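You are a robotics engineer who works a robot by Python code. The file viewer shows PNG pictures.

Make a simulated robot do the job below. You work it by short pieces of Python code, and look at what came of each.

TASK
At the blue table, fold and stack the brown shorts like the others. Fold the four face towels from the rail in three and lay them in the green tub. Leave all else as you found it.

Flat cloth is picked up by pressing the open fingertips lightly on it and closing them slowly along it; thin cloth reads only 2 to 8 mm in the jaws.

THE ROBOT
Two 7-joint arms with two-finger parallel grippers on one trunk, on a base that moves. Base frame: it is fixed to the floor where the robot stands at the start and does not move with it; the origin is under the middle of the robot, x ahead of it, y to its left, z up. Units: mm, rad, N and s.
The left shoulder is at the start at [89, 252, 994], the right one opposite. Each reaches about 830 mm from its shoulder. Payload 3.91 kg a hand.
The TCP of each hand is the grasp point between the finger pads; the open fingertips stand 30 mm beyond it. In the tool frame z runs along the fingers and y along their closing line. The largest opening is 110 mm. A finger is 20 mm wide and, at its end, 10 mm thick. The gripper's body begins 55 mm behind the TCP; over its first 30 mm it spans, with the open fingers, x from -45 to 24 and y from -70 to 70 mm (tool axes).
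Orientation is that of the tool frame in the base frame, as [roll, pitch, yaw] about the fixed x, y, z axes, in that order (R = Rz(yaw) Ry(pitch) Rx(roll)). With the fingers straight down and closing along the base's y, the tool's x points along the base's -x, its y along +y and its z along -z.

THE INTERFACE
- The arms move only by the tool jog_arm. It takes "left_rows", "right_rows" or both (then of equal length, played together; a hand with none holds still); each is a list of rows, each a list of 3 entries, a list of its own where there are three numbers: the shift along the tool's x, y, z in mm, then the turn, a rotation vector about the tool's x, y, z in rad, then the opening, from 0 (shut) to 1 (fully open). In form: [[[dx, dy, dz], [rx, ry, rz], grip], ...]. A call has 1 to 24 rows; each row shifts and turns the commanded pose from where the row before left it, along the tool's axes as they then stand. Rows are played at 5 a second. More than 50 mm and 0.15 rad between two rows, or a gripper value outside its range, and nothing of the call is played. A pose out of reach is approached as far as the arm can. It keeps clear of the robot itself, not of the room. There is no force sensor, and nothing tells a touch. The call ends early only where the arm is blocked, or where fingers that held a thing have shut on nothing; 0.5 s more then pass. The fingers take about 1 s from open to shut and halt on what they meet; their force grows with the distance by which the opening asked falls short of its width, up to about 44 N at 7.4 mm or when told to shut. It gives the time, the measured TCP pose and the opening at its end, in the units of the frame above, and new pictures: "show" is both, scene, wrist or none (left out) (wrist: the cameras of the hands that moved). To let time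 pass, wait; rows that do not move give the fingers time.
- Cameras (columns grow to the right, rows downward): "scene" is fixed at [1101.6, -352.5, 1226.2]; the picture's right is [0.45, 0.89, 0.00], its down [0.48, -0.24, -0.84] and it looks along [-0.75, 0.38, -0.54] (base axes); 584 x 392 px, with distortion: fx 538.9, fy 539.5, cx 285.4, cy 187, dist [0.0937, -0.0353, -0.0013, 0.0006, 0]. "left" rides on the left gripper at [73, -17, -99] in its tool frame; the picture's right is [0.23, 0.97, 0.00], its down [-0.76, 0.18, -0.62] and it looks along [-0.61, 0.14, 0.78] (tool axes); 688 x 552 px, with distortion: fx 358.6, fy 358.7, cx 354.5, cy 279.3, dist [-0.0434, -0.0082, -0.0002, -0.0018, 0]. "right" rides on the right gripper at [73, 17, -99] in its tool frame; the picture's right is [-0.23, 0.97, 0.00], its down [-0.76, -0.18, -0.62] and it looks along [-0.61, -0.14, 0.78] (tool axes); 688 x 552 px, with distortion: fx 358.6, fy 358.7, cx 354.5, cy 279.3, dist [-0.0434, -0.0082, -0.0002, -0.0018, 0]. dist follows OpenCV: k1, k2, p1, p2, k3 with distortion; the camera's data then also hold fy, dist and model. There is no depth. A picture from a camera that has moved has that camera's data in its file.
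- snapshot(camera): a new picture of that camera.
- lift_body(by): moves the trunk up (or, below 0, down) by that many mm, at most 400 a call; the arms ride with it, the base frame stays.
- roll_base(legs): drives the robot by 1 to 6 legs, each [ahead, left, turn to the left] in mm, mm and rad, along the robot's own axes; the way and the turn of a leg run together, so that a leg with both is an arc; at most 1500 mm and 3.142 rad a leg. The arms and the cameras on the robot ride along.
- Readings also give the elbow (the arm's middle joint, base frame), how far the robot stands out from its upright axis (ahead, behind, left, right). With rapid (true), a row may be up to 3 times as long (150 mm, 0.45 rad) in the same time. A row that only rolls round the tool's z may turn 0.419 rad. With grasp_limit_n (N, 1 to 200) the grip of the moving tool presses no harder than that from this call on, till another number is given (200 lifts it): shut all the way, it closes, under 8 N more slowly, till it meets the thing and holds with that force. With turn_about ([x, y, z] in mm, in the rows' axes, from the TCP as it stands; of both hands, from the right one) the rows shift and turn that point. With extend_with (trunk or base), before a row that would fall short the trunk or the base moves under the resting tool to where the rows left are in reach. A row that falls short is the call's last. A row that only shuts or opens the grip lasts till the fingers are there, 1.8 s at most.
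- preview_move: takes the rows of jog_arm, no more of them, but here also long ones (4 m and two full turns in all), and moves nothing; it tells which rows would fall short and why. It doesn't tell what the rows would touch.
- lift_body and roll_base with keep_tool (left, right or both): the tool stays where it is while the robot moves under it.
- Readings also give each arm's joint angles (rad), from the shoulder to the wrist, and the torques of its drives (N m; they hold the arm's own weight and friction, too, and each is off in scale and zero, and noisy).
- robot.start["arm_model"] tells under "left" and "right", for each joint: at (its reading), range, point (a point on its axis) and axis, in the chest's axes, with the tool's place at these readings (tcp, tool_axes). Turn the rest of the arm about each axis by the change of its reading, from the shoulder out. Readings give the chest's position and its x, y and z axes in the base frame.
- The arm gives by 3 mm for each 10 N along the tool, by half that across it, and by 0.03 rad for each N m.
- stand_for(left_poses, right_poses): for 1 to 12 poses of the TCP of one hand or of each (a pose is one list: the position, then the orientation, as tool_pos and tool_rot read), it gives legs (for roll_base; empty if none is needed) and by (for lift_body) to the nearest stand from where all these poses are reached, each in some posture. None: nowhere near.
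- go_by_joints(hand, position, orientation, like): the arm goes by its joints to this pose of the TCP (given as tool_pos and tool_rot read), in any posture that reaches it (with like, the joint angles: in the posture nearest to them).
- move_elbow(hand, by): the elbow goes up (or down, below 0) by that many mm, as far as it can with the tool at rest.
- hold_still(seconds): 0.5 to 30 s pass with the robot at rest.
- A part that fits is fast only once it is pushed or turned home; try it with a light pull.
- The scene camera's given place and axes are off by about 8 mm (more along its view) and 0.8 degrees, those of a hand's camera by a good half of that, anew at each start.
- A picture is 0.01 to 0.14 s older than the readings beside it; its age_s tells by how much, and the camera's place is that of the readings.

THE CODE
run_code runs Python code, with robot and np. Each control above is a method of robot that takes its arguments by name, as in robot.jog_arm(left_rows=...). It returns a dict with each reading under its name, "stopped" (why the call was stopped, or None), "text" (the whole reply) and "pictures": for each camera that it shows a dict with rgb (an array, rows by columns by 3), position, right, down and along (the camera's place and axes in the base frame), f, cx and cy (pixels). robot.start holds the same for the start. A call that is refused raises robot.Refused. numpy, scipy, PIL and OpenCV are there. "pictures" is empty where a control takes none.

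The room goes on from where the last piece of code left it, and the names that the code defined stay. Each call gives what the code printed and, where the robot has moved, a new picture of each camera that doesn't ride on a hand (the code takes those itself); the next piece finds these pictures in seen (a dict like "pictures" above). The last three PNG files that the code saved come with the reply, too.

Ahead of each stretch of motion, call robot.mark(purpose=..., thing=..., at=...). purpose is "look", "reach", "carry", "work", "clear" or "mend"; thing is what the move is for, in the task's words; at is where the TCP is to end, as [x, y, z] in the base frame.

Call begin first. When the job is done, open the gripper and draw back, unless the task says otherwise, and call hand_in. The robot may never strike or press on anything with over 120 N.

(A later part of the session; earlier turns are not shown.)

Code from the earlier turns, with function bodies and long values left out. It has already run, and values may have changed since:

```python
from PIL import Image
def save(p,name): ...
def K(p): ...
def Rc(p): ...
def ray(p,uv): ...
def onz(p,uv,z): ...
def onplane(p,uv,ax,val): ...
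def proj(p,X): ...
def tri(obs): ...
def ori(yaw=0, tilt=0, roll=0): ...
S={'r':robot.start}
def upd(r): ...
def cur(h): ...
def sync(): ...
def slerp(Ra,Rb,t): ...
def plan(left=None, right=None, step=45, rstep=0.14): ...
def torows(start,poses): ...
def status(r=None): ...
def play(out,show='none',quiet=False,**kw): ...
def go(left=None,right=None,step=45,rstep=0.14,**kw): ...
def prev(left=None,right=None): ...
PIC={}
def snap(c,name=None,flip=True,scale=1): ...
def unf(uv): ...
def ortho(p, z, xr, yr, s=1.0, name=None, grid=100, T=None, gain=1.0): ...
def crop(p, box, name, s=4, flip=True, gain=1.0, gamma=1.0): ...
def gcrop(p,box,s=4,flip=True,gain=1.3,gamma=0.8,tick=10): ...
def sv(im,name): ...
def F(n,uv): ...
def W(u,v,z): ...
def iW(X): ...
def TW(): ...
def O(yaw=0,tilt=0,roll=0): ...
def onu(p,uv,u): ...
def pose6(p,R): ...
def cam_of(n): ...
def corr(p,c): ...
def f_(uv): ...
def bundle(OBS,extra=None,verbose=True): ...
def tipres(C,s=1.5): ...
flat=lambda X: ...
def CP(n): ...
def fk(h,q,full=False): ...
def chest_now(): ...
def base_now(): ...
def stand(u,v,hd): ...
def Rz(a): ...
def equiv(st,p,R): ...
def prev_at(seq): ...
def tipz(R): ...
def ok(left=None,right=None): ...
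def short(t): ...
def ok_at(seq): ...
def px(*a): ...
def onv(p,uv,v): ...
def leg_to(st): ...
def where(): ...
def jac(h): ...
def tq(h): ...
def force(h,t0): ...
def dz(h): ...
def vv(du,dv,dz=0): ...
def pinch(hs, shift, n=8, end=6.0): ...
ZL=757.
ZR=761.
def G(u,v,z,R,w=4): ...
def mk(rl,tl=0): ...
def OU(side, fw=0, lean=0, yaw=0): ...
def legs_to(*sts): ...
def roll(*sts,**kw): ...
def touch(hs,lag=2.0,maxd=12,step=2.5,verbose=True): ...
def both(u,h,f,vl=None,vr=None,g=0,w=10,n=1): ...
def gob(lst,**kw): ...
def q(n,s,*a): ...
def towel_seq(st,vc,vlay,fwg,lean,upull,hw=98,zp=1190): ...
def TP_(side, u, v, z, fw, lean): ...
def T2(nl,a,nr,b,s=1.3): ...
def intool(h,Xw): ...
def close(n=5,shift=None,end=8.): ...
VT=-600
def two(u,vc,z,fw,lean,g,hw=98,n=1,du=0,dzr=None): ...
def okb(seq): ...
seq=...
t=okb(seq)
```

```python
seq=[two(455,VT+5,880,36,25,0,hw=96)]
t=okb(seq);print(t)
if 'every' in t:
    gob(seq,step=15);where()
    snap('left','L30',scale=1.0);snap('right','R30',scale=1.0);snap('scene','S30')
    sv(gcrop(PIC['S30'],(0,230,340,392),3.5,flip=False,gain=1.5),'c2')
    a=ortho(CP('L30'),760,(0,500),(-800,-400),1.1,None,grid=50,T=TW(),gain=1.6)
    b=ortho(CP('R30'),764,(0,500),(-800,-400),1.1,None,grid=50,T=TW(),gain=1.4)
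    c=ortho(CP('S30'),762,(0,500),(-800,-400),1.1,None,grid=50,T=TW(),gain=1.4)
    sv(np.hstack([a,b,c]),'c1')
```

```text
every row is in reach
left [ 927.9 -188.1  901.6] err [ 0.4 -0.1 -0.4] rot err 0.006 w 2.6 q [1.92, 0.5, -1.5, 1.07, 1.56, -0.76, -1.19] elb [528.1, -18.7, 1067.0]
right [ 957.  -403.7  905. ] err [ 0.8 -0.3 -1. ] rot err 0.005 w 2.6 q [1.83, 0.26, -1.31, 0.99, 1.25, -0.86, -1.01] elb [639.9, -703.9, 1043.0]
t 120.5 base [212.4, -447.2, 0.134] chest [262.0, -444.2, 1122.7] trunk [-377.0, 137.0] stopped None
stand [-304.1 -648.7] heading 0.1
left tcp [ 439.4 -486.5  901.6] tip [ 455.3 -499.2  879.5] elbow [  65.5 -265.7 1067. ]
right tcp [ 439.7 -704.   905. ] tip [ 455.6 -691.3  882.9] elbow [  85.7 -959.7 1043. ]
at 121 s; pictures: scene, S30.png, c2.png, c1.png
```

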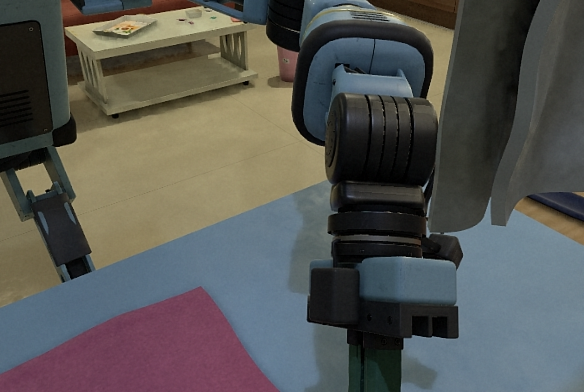

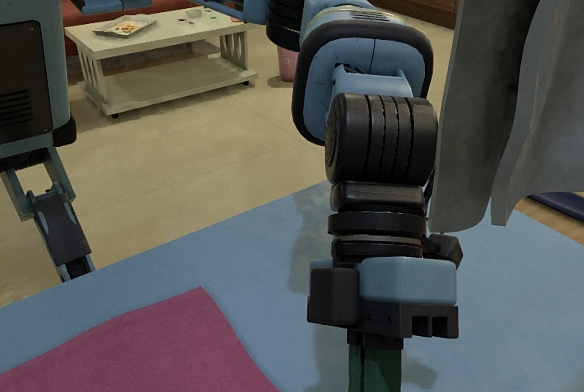

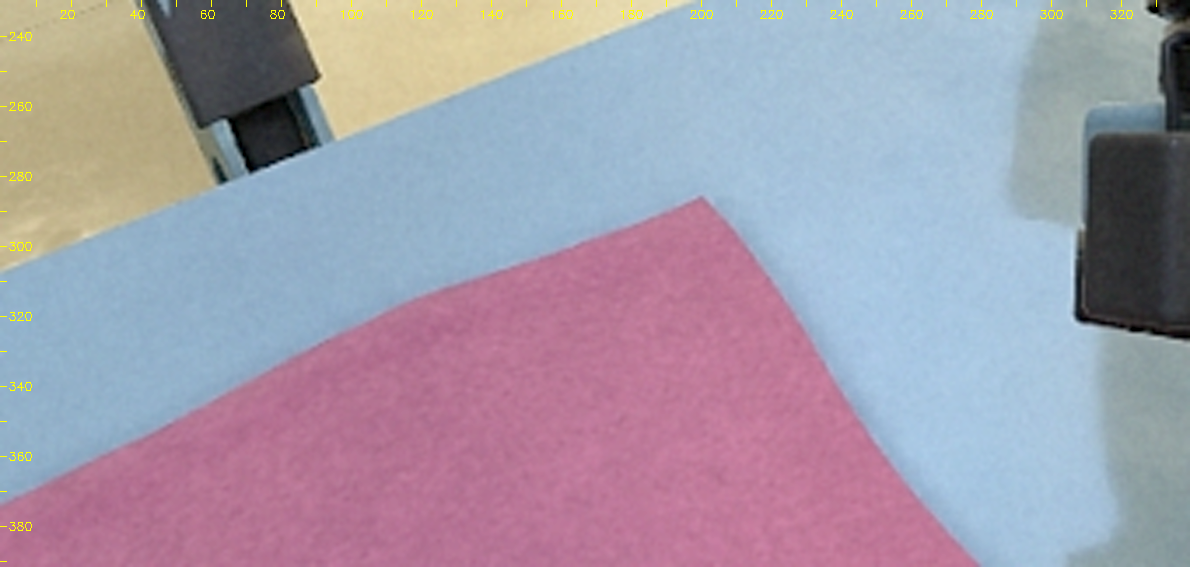

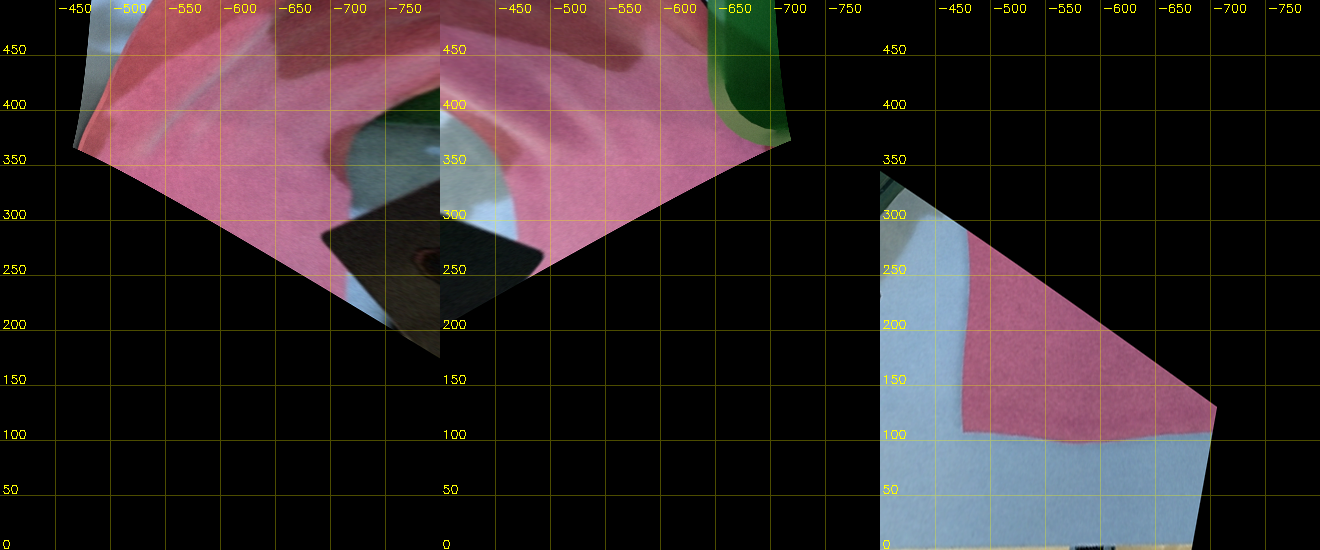

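```python
VT=-595
def twoG(u,vc,h,fw,lean,w,hw=96,n=1,du=0,g=None):
    g=(w/110 if w>8 else 0) if g is None else g
    return (*G(u,vc+hw,ZL+h,OU('left',fw,lean),w),g,n),(*G(u+du,vc-hw,ZR+h,OU('right',fw,lean),w),g,n)
seq=[twoG(405,VT,105,30,25,3),twoG(345,VT,78,30,25,3),twoG(306,VT,40,31,25,3),twoG(291,VT,11,32,25,3)]
t=okb(seq);print(t)
if 'every' in t:
    gob(seq,step=25);where()
    snap('left','L31',scale=1.0);snap('right','R31',scale=1.0)
    robot.mark(purpose='reach',thing='free end of the pink face towel',at=G(120,VT+96,ZL,OU('left',4,8))[0].tolist())
    seq=[twoG(279,VT,8,28,25,30,n=2),twoG(255,VT,32,22,22,40),twoG(170,VT,110,6,10,60)]
    t=okb(seq);print(t)
    gob(seq,step=35);where()
    snap('left','L32',scale=1.0);snap('right','R32',scale=1.0);snap('scene','S32')
    a=ortho(CP('L32'),763,(0,500),(-800,-400),1.1,None,grid=50,T=TW(),gain=1.6)
    b=ortho(CP('R32'),767,(0,500),(-800,-400),1.1,None,grid=50,T=TW(),gain=1.4)
    c=ortho(CP('S32'),764,(0,500),(-800,-400),1.1,None,grid=50,T=TW(),gain=1.4)
    sv(np.hstack([np.array(Image.open('L31.png')),np.array(Image.open('R31.png'))]),'c3')
    sv(np.hstack([np.array(Image.open('L32.png')),np.array(Image.open('R32.png'))]),'c2')
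    sv(np.hstack([a,b,c]),'c1')
```

```text
every row is in reach
left [ 766.1 -209.5  798.4] err [-0.4 -0.  -0.7] rot err 0.004 w 2.6 q [1.77, 0.82, -1.67, 1.76, 1.01, -0.64, -0.54] elb [449.9, 60.1, 1035.2]
right [ 795.3 -425.3  803.2] err [ 0.1 -0.4  0.1] rot err 0.006 w 2.6 q [1.61, 0.55, -1.45, 1.7, 0.82, -0.88, -0.42] elb [601.1, -802.1, 983.1]
t 123.4 base [212.3, -447.2, 0.134] chest [262.2, -444.6, 1122.2] trunk [-377.0, 137.0] stopped None
stand [-304.2 -648.7] heading 0.1
left tcp [ 276.2 -486.3  798.4] tip [ 290.6 -499.   775.3] elbow [  -1.6 -177.3 1035.2]
right tcp [ 276.6 -704.1  803.2] tip [ 291.  -691.3  780.2] elbow [   34.3 -1051.9   983.1]
every row is in reach
left [ 658.4 -231.3  901.3] err [-0.4  0.1 -0.7] rot err 0.006 w 59.8 q [2.08, 0.8, -1.66, 2.03, 1.5, -1.3, -0.34] elb [467.9, 56.9, 1112.0]
right [ 685.8 -433.1  905.7] err [ 0.3 -1.1 -0.3] rot err 0.005 w 59.5 q [1.87, 0.47, -1.4, 1.9, 1.35, -1.52, -0.17] elb [632.0, -773.2, 1055.0]
t 125.2 base [212.3, -447.2, 0.134] chest [262.2, -444.6, 1122.4] trunk [-377.0, 137.0] stopped None
stand [-304.2 -648.7] heading 0.1
left tcp [ 166.6 -493.7  901.3] tip [ 169.7 -498.8  871.9] elbow [  15.9 -182.8 1112. ]
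right tcp [ 167.  -697.3  905.7] tip [ 170.2 -692.1  876.3] elbow [   68.7 -1027.3  1055. ]
at 125 s; pictures: scene, c3.png, c2.png, c1.png
```

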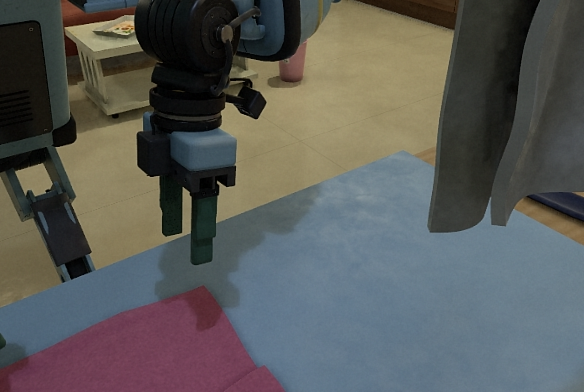

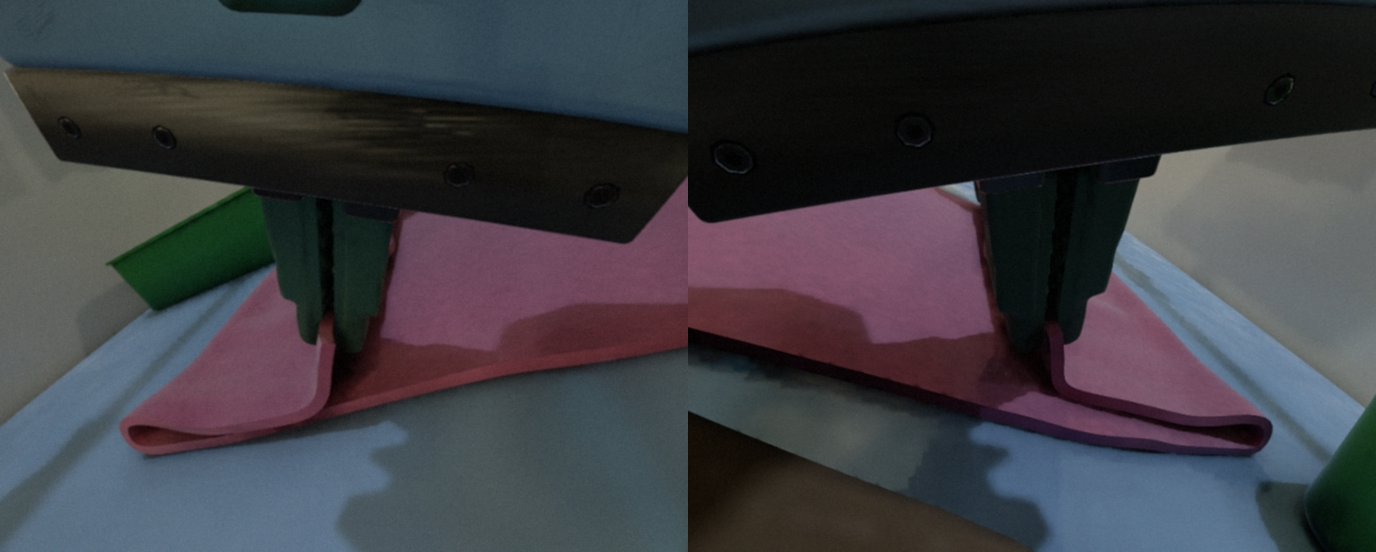

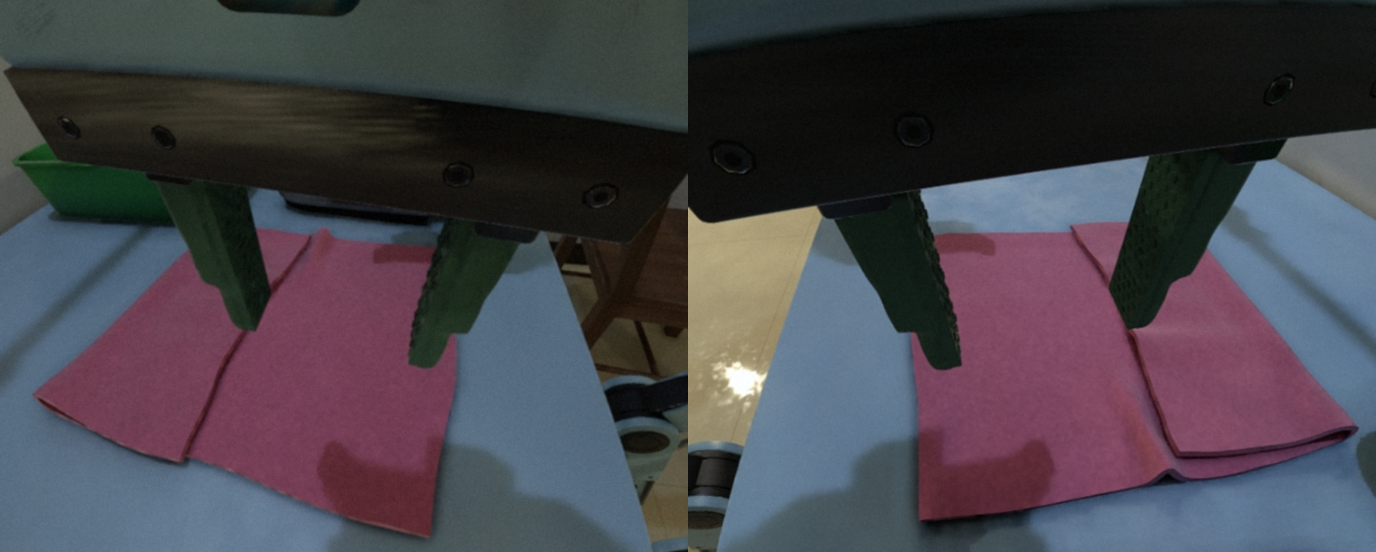

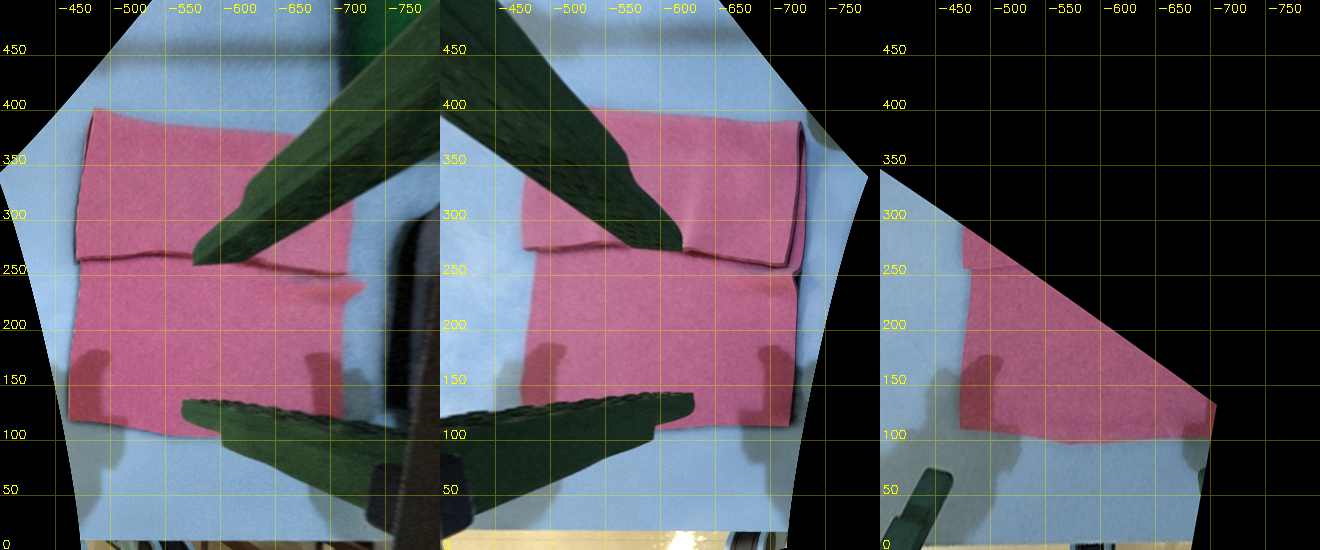

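```python
b,a=base_now()
roll((b+vv(85,0),a),keep_tool='both')
VT=-591;HW=104
def pair(ul,ur,h,fw,lean,w,n=1,vc=None,hw=None,g=None,hr=None):
    vc=VT if vc is None else vc; hw=HW if hw is None else hw
    g=(w/110 if w>8 else 0) if g is None else g
    return (*G(ul,vc+hw,ZL+h,OU('left',fw,lean),w),g,n),(*G(ur,vc-hw,ZR+(h if hr is None else hr),OU('right',fw,lean),w),g,n)
seq=[pair(129,128,25,5,8,42),pair(129,128,3,5,8,42)]
t=okb(seq+[pair(370,365,20,-20,8,4)]);print(t)
if 'every' in t:
    gob(seq,quiet=True)
    touch(['left','right']);where()
    snap('left','L33',scale=1.0);snap('right','R33',scale=1.0)
    sv(np.hstack([np.array(Image.open('L33.png')),np.array(Image.open('R33.png'))]),'c3')
```

```text
stand [-225.8 -654.1] heading 0.2
left tcp [ 166.3 -494.1  901.8] tip [ 169.4 -499.3  872.4] elbow [  80.4 -161.2 1112. ]
right tcp [ 165.9 -697.5  906. ] tip [ 169.2 -692.3  876.6] elbow [  148.4 -1036.8  1049.9]
t 127.6 stopped None 59.8 59.5
every row is in reach
{'left': (0, -0.4), 'right': (0, -0.7)}
{'left': (2.5, 0.3), 'right': (2.5, 1.0)}
{'left': (5.0, 2.6), 'right': (5.0, 3.4)}
stand [-225.5 -654.1] heading 0.2
left tcp [ 127.4 -482.9  791. ] tip [ 129.9 -486.9  761.4] elbow [  73.6 -160.2 1055.1]
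right tcp [ 125.7 -699.3  795.8] tip [ 128.2 -695.   766.2] elbow [  129.4 -1034.1   985.9]
at 130 s; pictures: scene, L33.png, R33.png, c3.png
```

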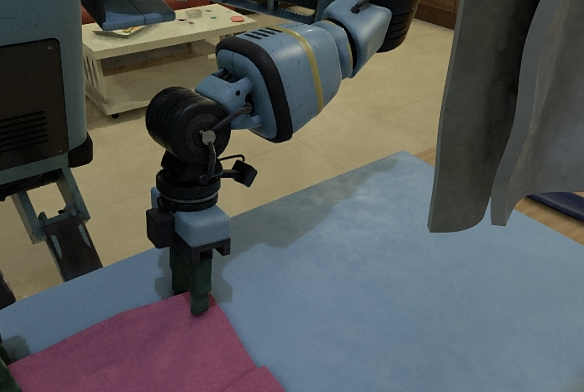

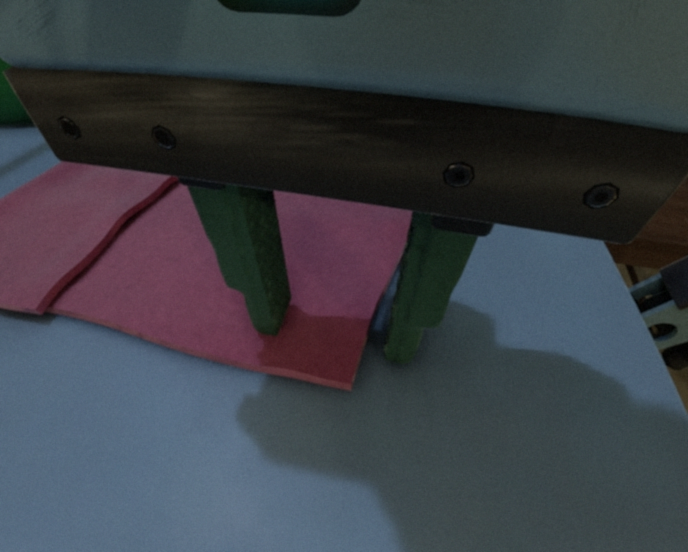

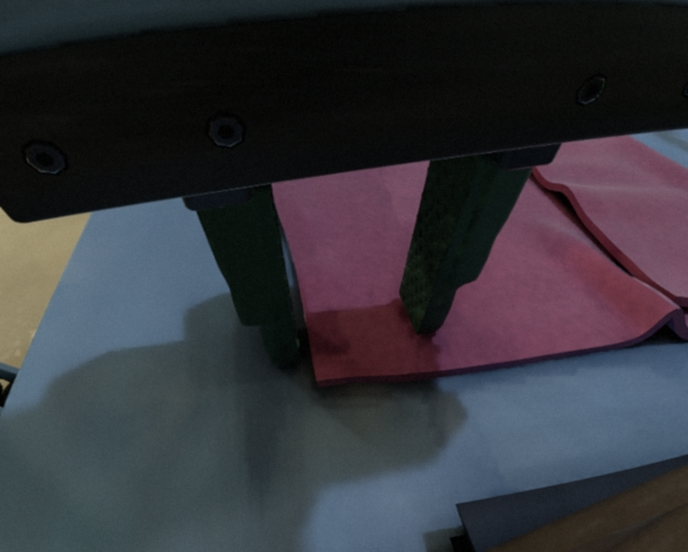

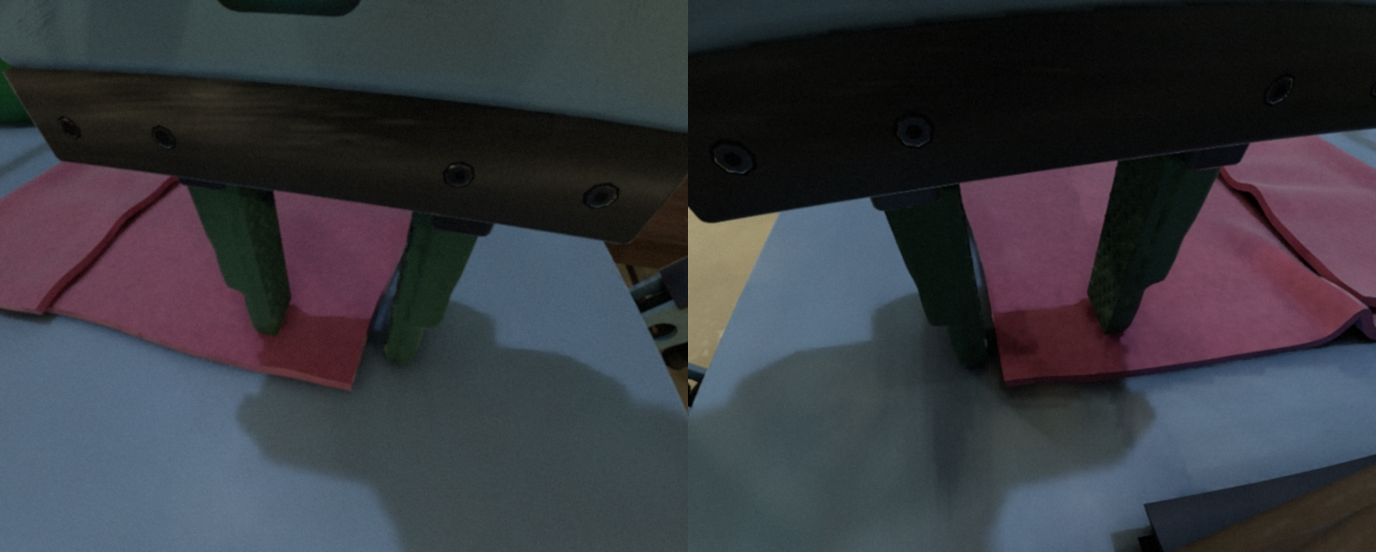

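```python
def pinch2(ul,ur,dl,dr,h,f0,f1,lean,w0,w1=7,n=7,vc=None,hw=None):
    out={'left':[],'right':[]}
    for k in range(1,n+1):
        t=k/n; w=w0+(w1-w0)*t
        a,b=pair(ul+dl*t,ur+dr*t,h,f0+(f1-f0)*t,lean,w,g=w/110,vc=vc,hw=hw)
        out['left'].append(a[:3]);out['right'].append(b[:3])
    for s in out: out[s]+=[(out[s][-1][0],out[s][-1][1],0.)]*2
    return play(out)
def view(tag,extra=False):
    snap('left','L'+tag);snap('right','R'+tag);snap('scene','S'+tag)
    import os
    im=np.hstack([np.array(Image.open('L'+tag+'.png')),np.array(Image.open('R'+tag+'.png'))])
    for c in 'LRS': os.remove(c+tag+'.png')
    sv(np.clip(im*1.25,0,255).astype(np.uint8),'v'+tag)
def top(tag,z,ur=(0,500),vr=(-800,-400),s=1.1,scene=True):
    ims=[ortho(CP('L'+tag),z,ur,vr,s,None,grid=50,T=TW(),gain=1.5),ortho(CP('R'+tag),z+4,ur,vr,s,None,grid=50,T=TW(),gain=1.4)]
    if scene: ims.append(ortho(CP('S'+tag),z+1,ur,vr,s,None,grid=50,T=TW(),gain=1.4))
    sv(np.hstack(ims),'t'+tag)
pinch2(129,128,14,10,-1.5,5,9,8,42)
view('34')
```

```text
left [ 628.9 -224.3  790.3] err [-0.1 -0.   2.4] rot err 0.004 w 7.7 q [1.85, 0.89, -1.85, 2.36, 0.98, -1.21, -0.0] elb [520.0, 87.8, 1052.0]
right [ 652.2 -439.2  795. ] err [-0.5  0.2  3.1] rot err 0.009 w 7.4 q [1.66, 0.49, -1.63, 2.22, 0.96, -1.48, 0.16] elb [692.9, -770.9, 986.0]
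t 136.7 base [290.9, -442.2, 0.137] chest [345.5, -433.2, 1122.3] trunk [-377.0, 138.0] stopped None
at 137 s; pictures: scene, v34.png
```

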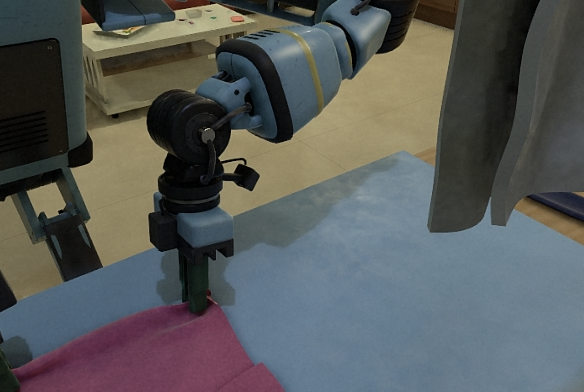

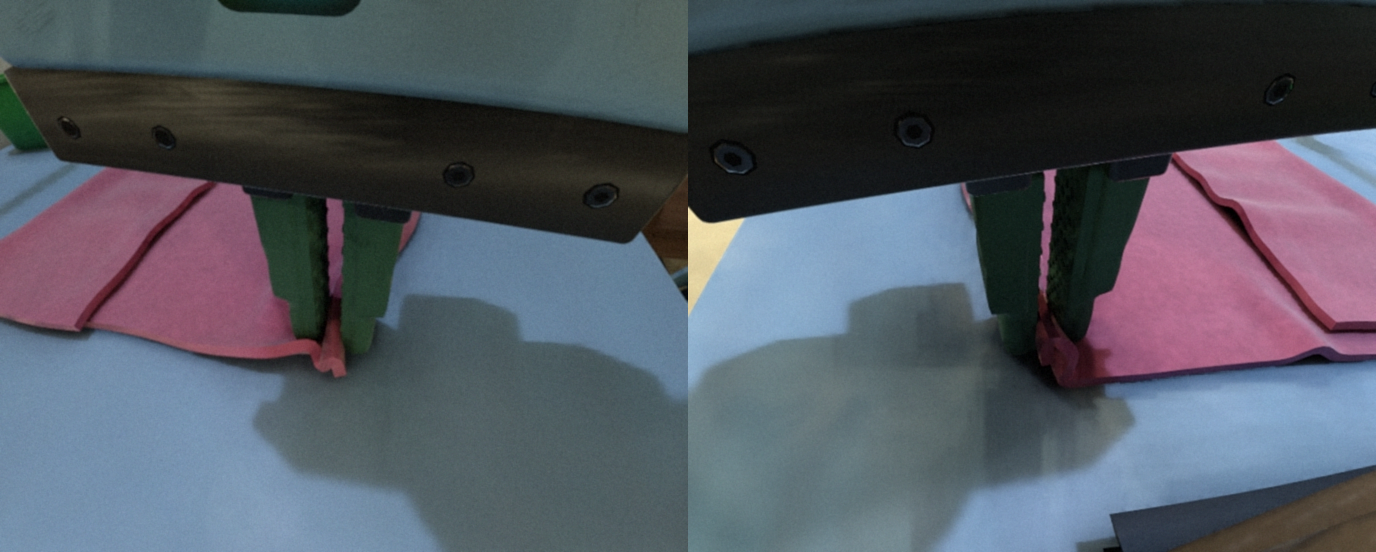

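```python
robot.mark(purpose='work',thing='pink face towel',at=G(359,VT+HW,ZL+20,OU('left',-22,8))[0].tolist())
def arc(u0l,u0r,u1l,u1r,hmax,hend,f0,f1,lean,n=12,w=7):
    seq=[]
    for k in range(1,n+1):
        a=np.pi*k/n; t=(1-np.cos(a))/2*0.75+0.25*k/n
        seq.append(pair(u0l+(u1l-u0l)*t,u0r+(u1r-u0r)*t,hmax*np.sin(a)+hend*k/n,f0+(f1-f0)*k/n,lean,w,g=0))
    return seq
seq=arc(143,138,360,348,82,20,9,-22,8)
t=okb(seq+[pair(395,385,22,-15,8,36)]);print(t)
if 'every' in t:
    gob(seq);where();view('35')
    seq=[pair(374,362,19,-20,8,34,n=2),pair(398,386,24,-12,8,40),pair(385,375,85,0,5,56)]
    gob(seq,step=30);view('36');top('36',772)
```

```text
every row is in reach
left [ 860.9 -193.4  809.6] err [ 1.2  0.1 -0.2] rot err 0.004 w 3.8 q [1.9, 0.3, -1.67, 0.82, 1.86, -1.61, -1.04] elb [638.9, -68.9, 1052.0]
right [ 876.9 -408.7  813.5] err [ 0.5  0.8 -0.3] rot err 0.007 w 4.2 q [1.81, 0.05, -1.42, 0.72, 1.64, -1.67, -0.88] elb [716.1, -624.1, 1029.0]
t 139.6 base [291.0, -442.2, 0.137] chest [346.4, -432.9, 1121.5] trunk [-377.0, 138.0] stopped None
stand [-225.5 -654.1] heading 0.2
left tcp [ 372.3 -482.9  809.6] tip [ 361.2 -487.1  782. ] elbow [ 168.7 -330.1 1052. ]
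right tcp [ 359.7 -698.4  813.5] tip [ 348.7 -694.2  785.9] elbow [ 171.8 -890.6 1029. ]
left [ 874.6 -193.6  872.2] err [ 0.9 -0.4 -0.6] rot err 0.005 w 56.0 q [2.06, 0.5, -1.71, 1.32, 1.66, -1.36, -0.76] elb [617.0, -9.1, 1104.9]
right [ 892.4 -405.6  876.4] err [ 0.4  0.3 -0.4] rot err 0.004 w 55.7 q [1.93, 0.23, -1.47, 1.21, 1.46, -1.51, -0.6] elb [728.0, -683.0, 1067.1]
t 141.2 base [291.0, -442.2, 0.137] chest [347.0, -432.8, 1121.7] trunk [-377.0, 138.0] stopped None
at 141 s; pictures: scene, v35.png, v36.png, t36.png
```

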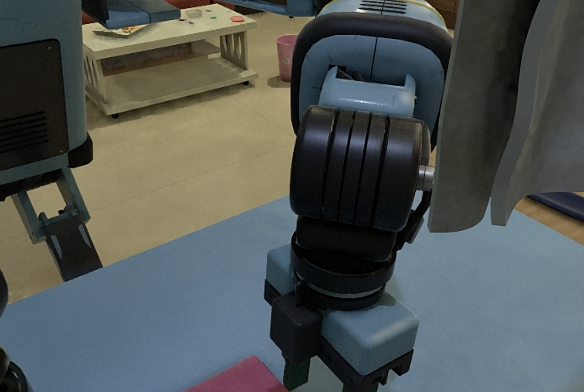

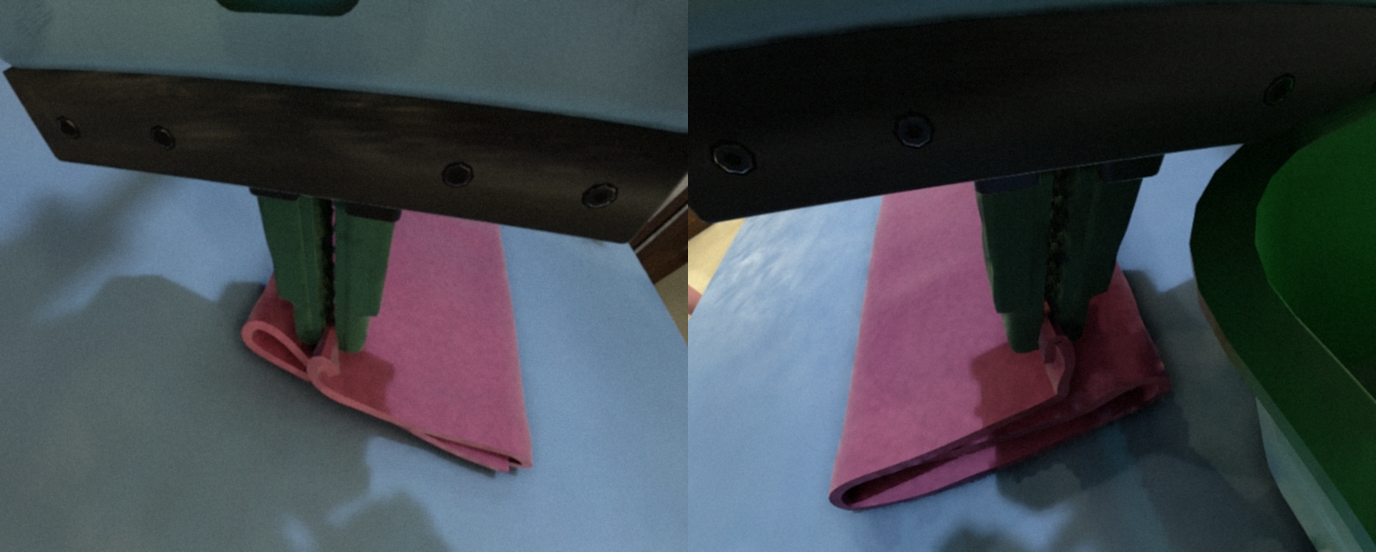

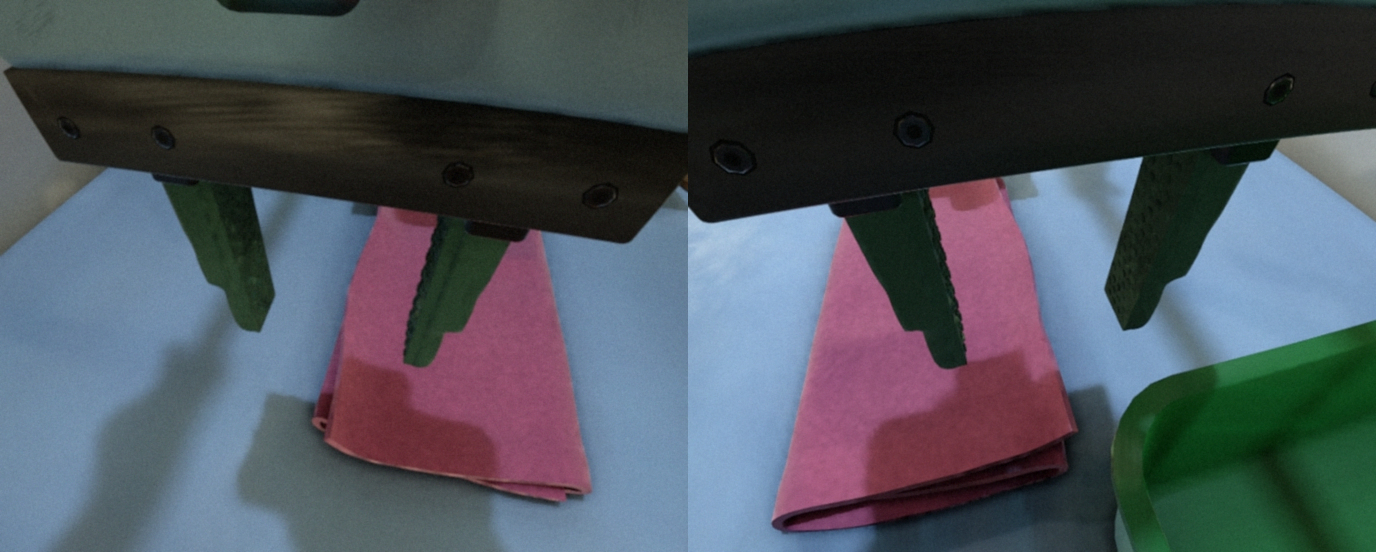

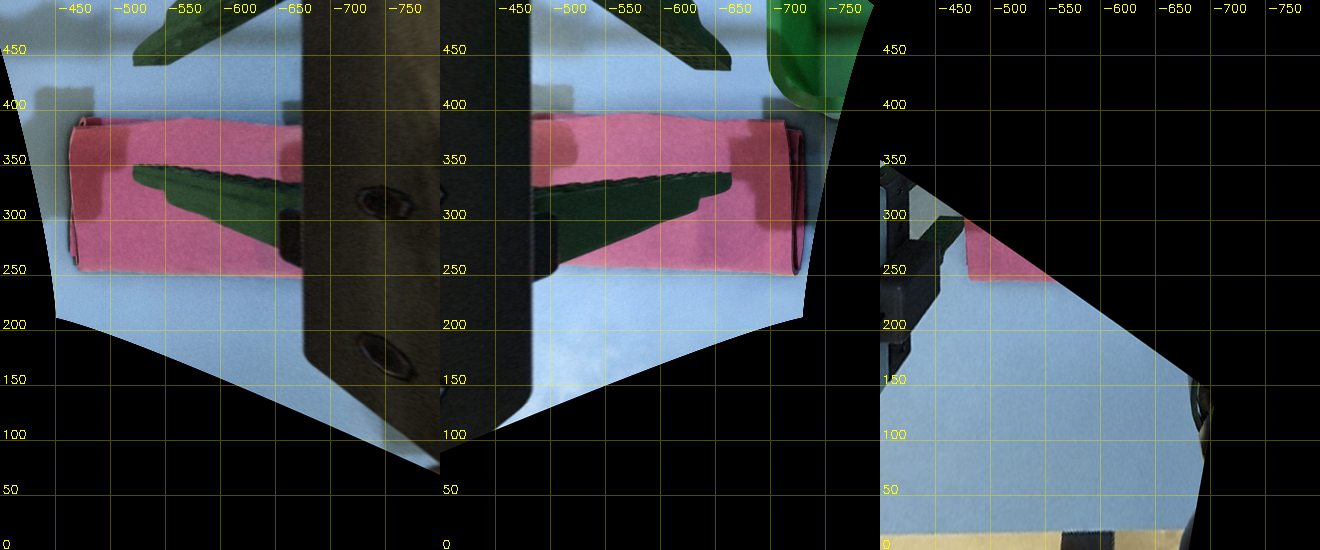

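```python
robot.mark(purpose='reach',thing='folded pink face towel',at=G(372,-510,ZL,OU('left',-10,3))[0].tolist())
VT=-590;HW=80
seq=[pair(372,367,28,-10,3,58),pair(372,367,1,-10,3,58,n=2)]
t=okb(seq+[pair(352,347,0,-15,3,14)]);print(t)
if 'every' in t:
    gob(seq,quiet=True)
    touch(['left','right'],lag=1.8);where();view('37')
    pinch2(372,367,-19,-19,-1,-10,-14,3,58,12,n=9)
    view('38')
```

```text
every row is in reach
{'left': (0, -0.1), 'right': (0, 0.2)}
{'left': (2.5, 1.7), 'right': (2.5, 2.3)}
{'left': (5.0, 4.0), 'right': (2.5, 2.2)}
stand [-225.6 -654.1] heading 0.2
left tcp [ 377.2 -508.5  793.3] tip [ 372.2 -510.1  763.8] elbow [ 168.8 -323.3 1059. ]
right tcp [ 372.2 -671.5  798. ] tip [ 367.1 -670.   768.5] elbow [ 170.6 -876.4 1030. ]
left [ 854.  -221.9  793.5] err [ 1.7 -1.6  4.8] rot err 0.005 w 9.0 q [1.92, 0.32, -1.73, 1.04, 1.75, -1.46, -0.87] elb [637.0, -62.1, 1056.0]
right [ 869.8 -380.7  797.5] err [0.9 2.  4.8] rot err 0.007 w 9.3 q [1.8, 0.0, -1.47, 0.79, 1.52, -1.59, -0.79] elb [712.0, -610.1, 1025.1]
t 145.9 base [290.9, -442.2, 0.137] chest [345.1, -433.2, 1122.0] trunk [-377.0, 138.0] stopped None
at 147 s; pictures: scene, v37.png, v38.png
```

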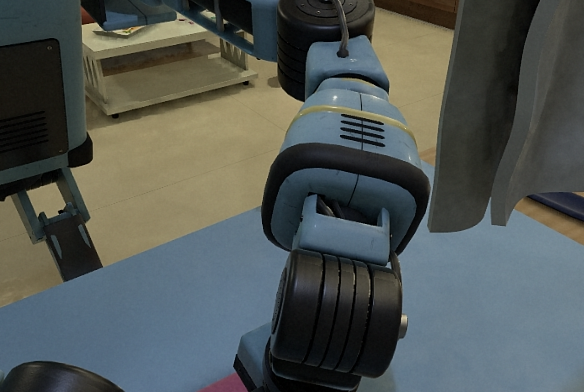

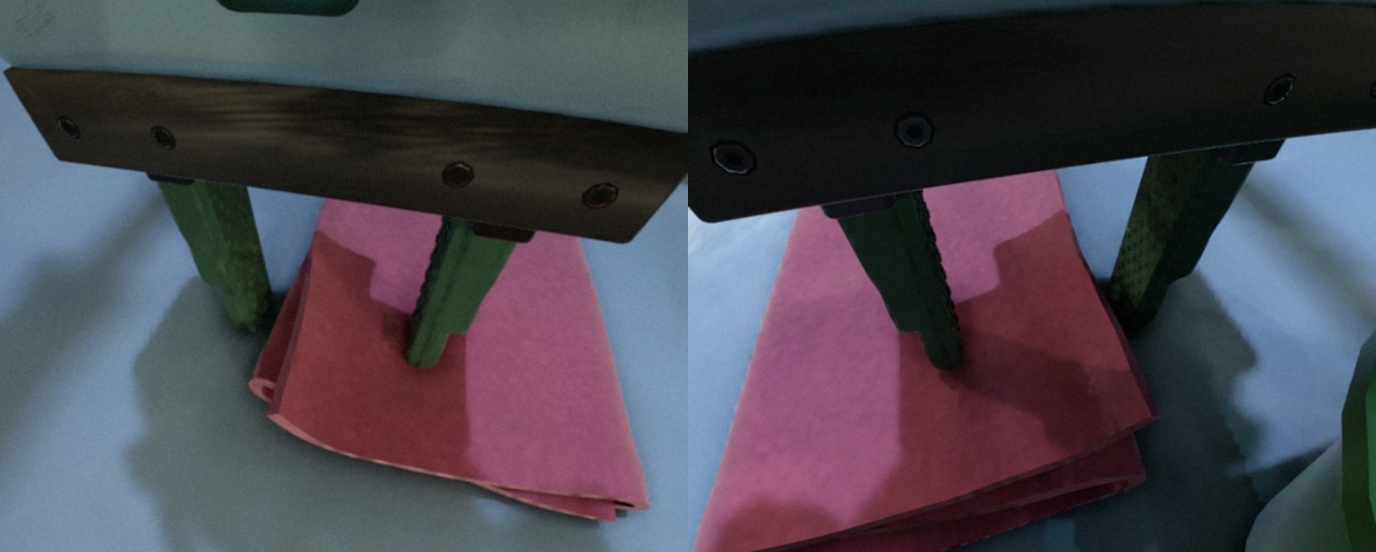

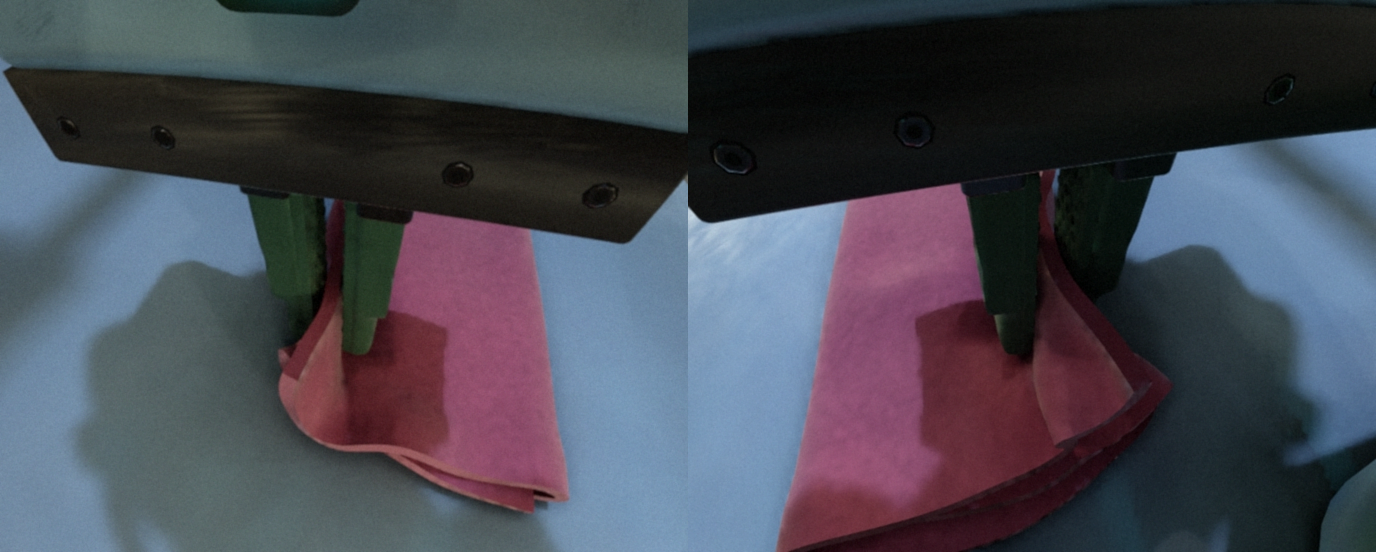

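```python
def rel(p,st): # camera record in robot-relative axes
    qq=dict(p); D=Rz(-st[1]); qq['position']=D@(np.array(p['position'])-st[0])
    for k in ('right','down','along'): qq[k]=D@np.array(p[k])
    return qq
pr=rel(CP('R21'),stand(-241.5,-690.3,-5.9)); ps=rel(CP('S33'),stand(-225.5,-654.1,0.2))
for y in (-130,-100): print('torso corner R',y,onplane(pr,q('',1.3,(75,470),(60,500)),1,y))
for y in (130,100): print('torso corner L',y,onplane(ps,[(92,160)],1,y))
print('handle',onplane(pr,q('',1.3,(122,350)),1,0),onplane(pr,q('',1.3,(122,350)),1,-40))
print('right thigh top',onplane(pr,q('',1.3,(120,485),(212,515),(290,535),(318,560)),1,-115))
print('left thigh top',onplane(ps,[(62,175),(85,225),(100,262)],1,150))
for z in (842,846):
    print('tub rim',iW(onz(CP('L23'),q('',1.3,(100,558),(0,538),(230,378)),z)),iW(onz(CP('R23'),q('',1.3,(560,238),(870,642),(790,232)),z+4)),iW(onz(CP('R20'),q('',1.3,(612,510),(880,400)),z+4)))
ortho(CP('R1'),845,(300,720),(-1150,-650),1.5,'c1',grid=50,T=TW(),gain=1.5)
a=ortho(CP('L23'),760,(300,720),(-1150,-650),1.2,None,grid=50,T=TW(),gain=2)
b=ortho(CP('R23'),764,(300,720),(-1150,-650),1.2,None,grid=50,T=TW(),gain=1.6)
sv(np.hstack([a,b]),'c2')
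def tubseq(h0=3,vc=-908,uf=572,hw=80):
    ue=uf-44
    return [pair(ue-125,ue-125,215,25,3,9,vc=vc,hw=hw,g=0),pair(ue-92,ue-92,190,22,3,9,vc=vc,hw=hw,g=0),pair(ue-92,ue-92,h0+100,18,3,9,vc=vc,hw=hw,g=0),pair(ue-45,ue-45,h0+58,6,3,9,vc=vc,hw=hw,g=0),pair(ue,ue,h0+8,-8,3,9,vc=vc,hw=hw,g=0),pair(ue+22,ue+22,h0+12,0,3,54,vc=vc,hw=hw)]
for uc,vc_,hd in [(-110,-760,-8),(-90,-760,-8),(-90,-770,-6),(-75,-760,-8)]:
    st=stand(uc,vc_,hd)
    print(uc,vc_,hd,ok_at([(st,a[:2],b[:2]) for a,b in tubseq()])[:200])
```

```text
Traceback (most recent call last):
  File "code65", line 6, in <module>
    pr=rel(CP('R21'),stand(-241.5,-690.3,-5.9)); ps=rel(CP('S33'),stand(-225.5,-654.1,0.2))
                                                        ~~^^^^^^^
  File "code12", line 12, in CP
    def CP(n): return corr(PIC[n],CAL[cam_of(n)])
                           ~~~^^^
KeyError: 'S33'
at 147 s; pictures: none, as the robot has not moved
```

```python
pr=rel(CP('R21'),stand(-241.5,-690.3,-5.9)); ps=rel(CP('S34'),stand(-225.5,-654.1,0.2))
for y in (-130,-100): print('torso corner R',y,onplane(pr,q('',1.3,(75,470),(60,500)),1,y))
for y in (130,100): print('torso corner L',y,onplane(ps,[(92,160)],1,y))
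print('handle',onplane(pr,q('',1.3,(122,350)),1,0),onplane(pr,q('',1.3,(122,350)),1,-40))
print('right thigh top',onplane(pr,q('',1.3,(120,485),(212,515),(290,535),(318,560)),1,-115))
print('left thigh top',onplane(ps,[(62,175),(85,225),(100,262)],1,150))
for z in (842,846):
    print('tub rim',iW(onz(CP('L23'),q('',1.3,(100,558),(0,538),(230,378)),z)),iW(onz(CP('R23'),q('',1.3,(560,238),(870,642),(790,232)),z+4)),iW(onz(CP('R20'),q('',1.3,(612,510),(880,400)),z+4)))
ortho(CP('R1'),845,(300,720),(-1150,-650),1.5,'c1',grid=50,T=TW(),gain=1.5)
a=ortho(CP('L23'),760,(300,720),(-1150,-650),1.2,None,grid=50,T=TW(),gain=2)
b=ortho(CP('R23'),764,(300,720),(-1150,-650),1.2,None,grid=50,T=TW(),gain=1.6)
sv(np.hstack([a,b]),'c2')
def tubseq(h0=3,vc=-908,uf=572,hw=80):
    ue=uf-44
    return [pair(ue-125,ue-125,215,25,3,9,vc=vc,hw=hw,g=0),pair(ue-92,ue-92,190,22,3,9,vc=vc,hw=hw,g=0),pair(ue-92,ue-92,h0+100,18,3,9,vc=vc,hw=hw,g=0),pair(ue-45,ue-45,h0+58,6,3,9,vc=vc,hw=hw,g=0),pair(ue,ue,h0+8,-8,3,9,vc=vc,hw=hw,g=0),pair(ue+22,ue+22,h0+12,0,3,54,vc=vc,hw=hw)]
for uc,vc_,hd in [(-110,-760,-8),(-90,-760,-8),(-90,-770,-6),(-75,-760,-8)]:
    st=stand(uc,vc_,hd)
    print(uc,vc_,hd,ok_at([(st,a[:2],b[:2]) for a,b in tubseq()])[:200])
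```

```text
torso corner R -130 [[ -22.5 -130.   758.8]
 [ -71.1 -130.   705. ]]
torso corner R -100 [[ -61.4 -100.   712.6]
 [-115.8 -100.   652.3]]
torso corner L 130 [[121.4 130.  858.7]]
torso corner L 100 [[257.8 100.  931.7]]
handle [[ -4.2   0.  785.8]] [[ 27.8 -40.  823.5]]
right thigh top [[ -14.7 -115.   698. ]
 [  50.4 -115.   606. ]
 [ 124.2 -115.   521.8]
 [ 140.6 -115.   417.6]]
left thigh top [[-266.2  150.   636. ]
 [-153.7  150.   573.7]
 [ -92.9  150.   518.7]]
tub rim [[ 395.4 -724.4  842. ]
 [ 470.6 -717.5  842. ]
 [ 381.7 -856.9  842. ]] [[  389.5  -737.9   846. ]
 [  400.4 -1091.    846. ]
 [  655.7  -753.    846. ]] [[ 396.5 -733.7  846. ]
 [ 656.5 -732.6  846. ]]
tub rim [[ 391.8 -723.9  846. ]
 [ 465.9 -717.2  846. ]
 [ 378.4 -854.3  846. ]] [[  385.7  -743.9   850. ]
 [  396.4 -1090.9   850. ]
 [  647.3  -758.6   850. ]] [[ 394.5 -734.9  850. ]
 [ 651.  -733.8  850. ]]
-110 -760 -8 left hand would fall short: row 5 (row 5: the arm is stretched; short by 5.0 mm and 0.017 rad; the last pose is in reach with the trunk moved by -200.0 mm; with extend_with the robot looks for a place
-90 -760 -8 every row is in reach
-90 -770 -6 every row is in reach
-75 -760 -8 every row is in reach
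at 148 s; pictures: scene, c1.png, c2.png
```

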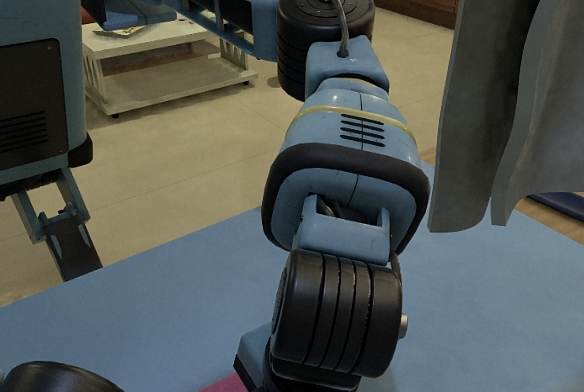

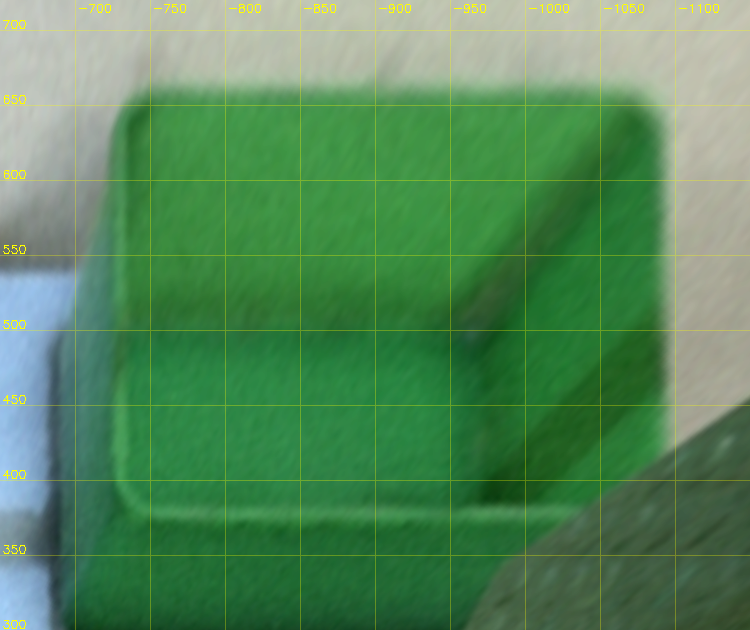

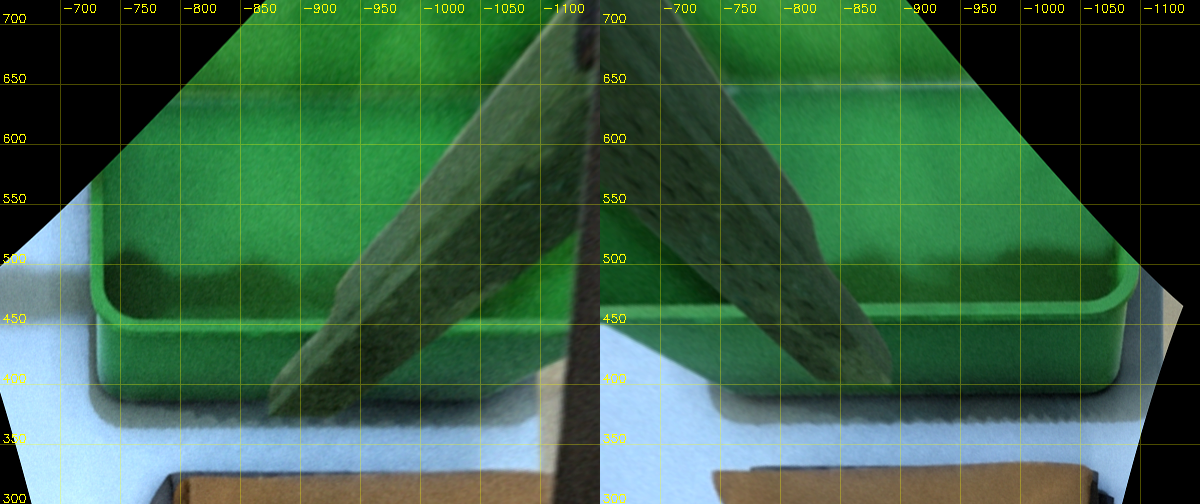

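```python
sT=stand(-95,-765,-7)
robot.mark(purpose='carry',thing='folded pink face towel',at=G(530,-828,ZL+12,OU('left',-8,3))[0].tolist())
ts=tubseq(uf=576)
first=tuple((*equiv(sT,*x[:2]),0) for x in ts[0])
seq=[pair(343,338,40,-8,3,9,g=0),pair(315,310,125,8,3,9,g=0),first]
t=okb(seq);print(t,ok_at([(sT,a[:2],b[:2]) for a,b in ts]))
if 'every' in t:
    gob(seq,step=30);where()
    if min(S['r']['left_width'],S['r']['right_width'])>5:
        roll(sT)
    view('39')
```

```text
every row is in reach every row is in reach
left [ 780.  -376.9 1004.3] err [ 0.4 -0.7 -0.2] rot err 0.005 w 8.6 q [2.36, 0.25, -1.67, 1.87, 1.38, -1.48, 0.19] elb [638.1, -85.9, 1202.0]
right [ 822.4 -533.9 1007.5] err [ 1. -0. -1.] rot err 0.005 w 8.3 q [2.09, 0.79, -1.38, 2.08, 1.31, -1.52, -0.43] elb [678.8, -859.2, 1122.9]
t 150.4 base [290.9, -442.2, 0.137] chest [346.4, -433.1, 1122.4] trunk [-377.0, 138.0] stopped None
stand [-225.6 -654.1] heading 0.2
left tcp [ 267.8 -654.1 1004.3] tip [ 280.6 -654.1  977.2] elbow [ 165.7 -346.9 1202. ]
right tcp [ 289.1 -815.3 1007.5] tip [ 301.3 -812.1  980.3] elbow [  103.7 -1118.7  1122.9]
stand [ -94.4 -765.3] heading -7.7
left tcp [ 391.6 -827.9 1003.8] tip [ 404.3 -829.5  976.7] elbow [ 329.5 -510.  1201.8]
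right tcp [ 391.5 -990.5 1007.1] tip [ 404.2 -989.   979.9] elbow [  168.9 -1267.5  1122.9]
t 152.4 stopped None 8.6 8.3
at 153 s; pictures: scene, v39.png
```

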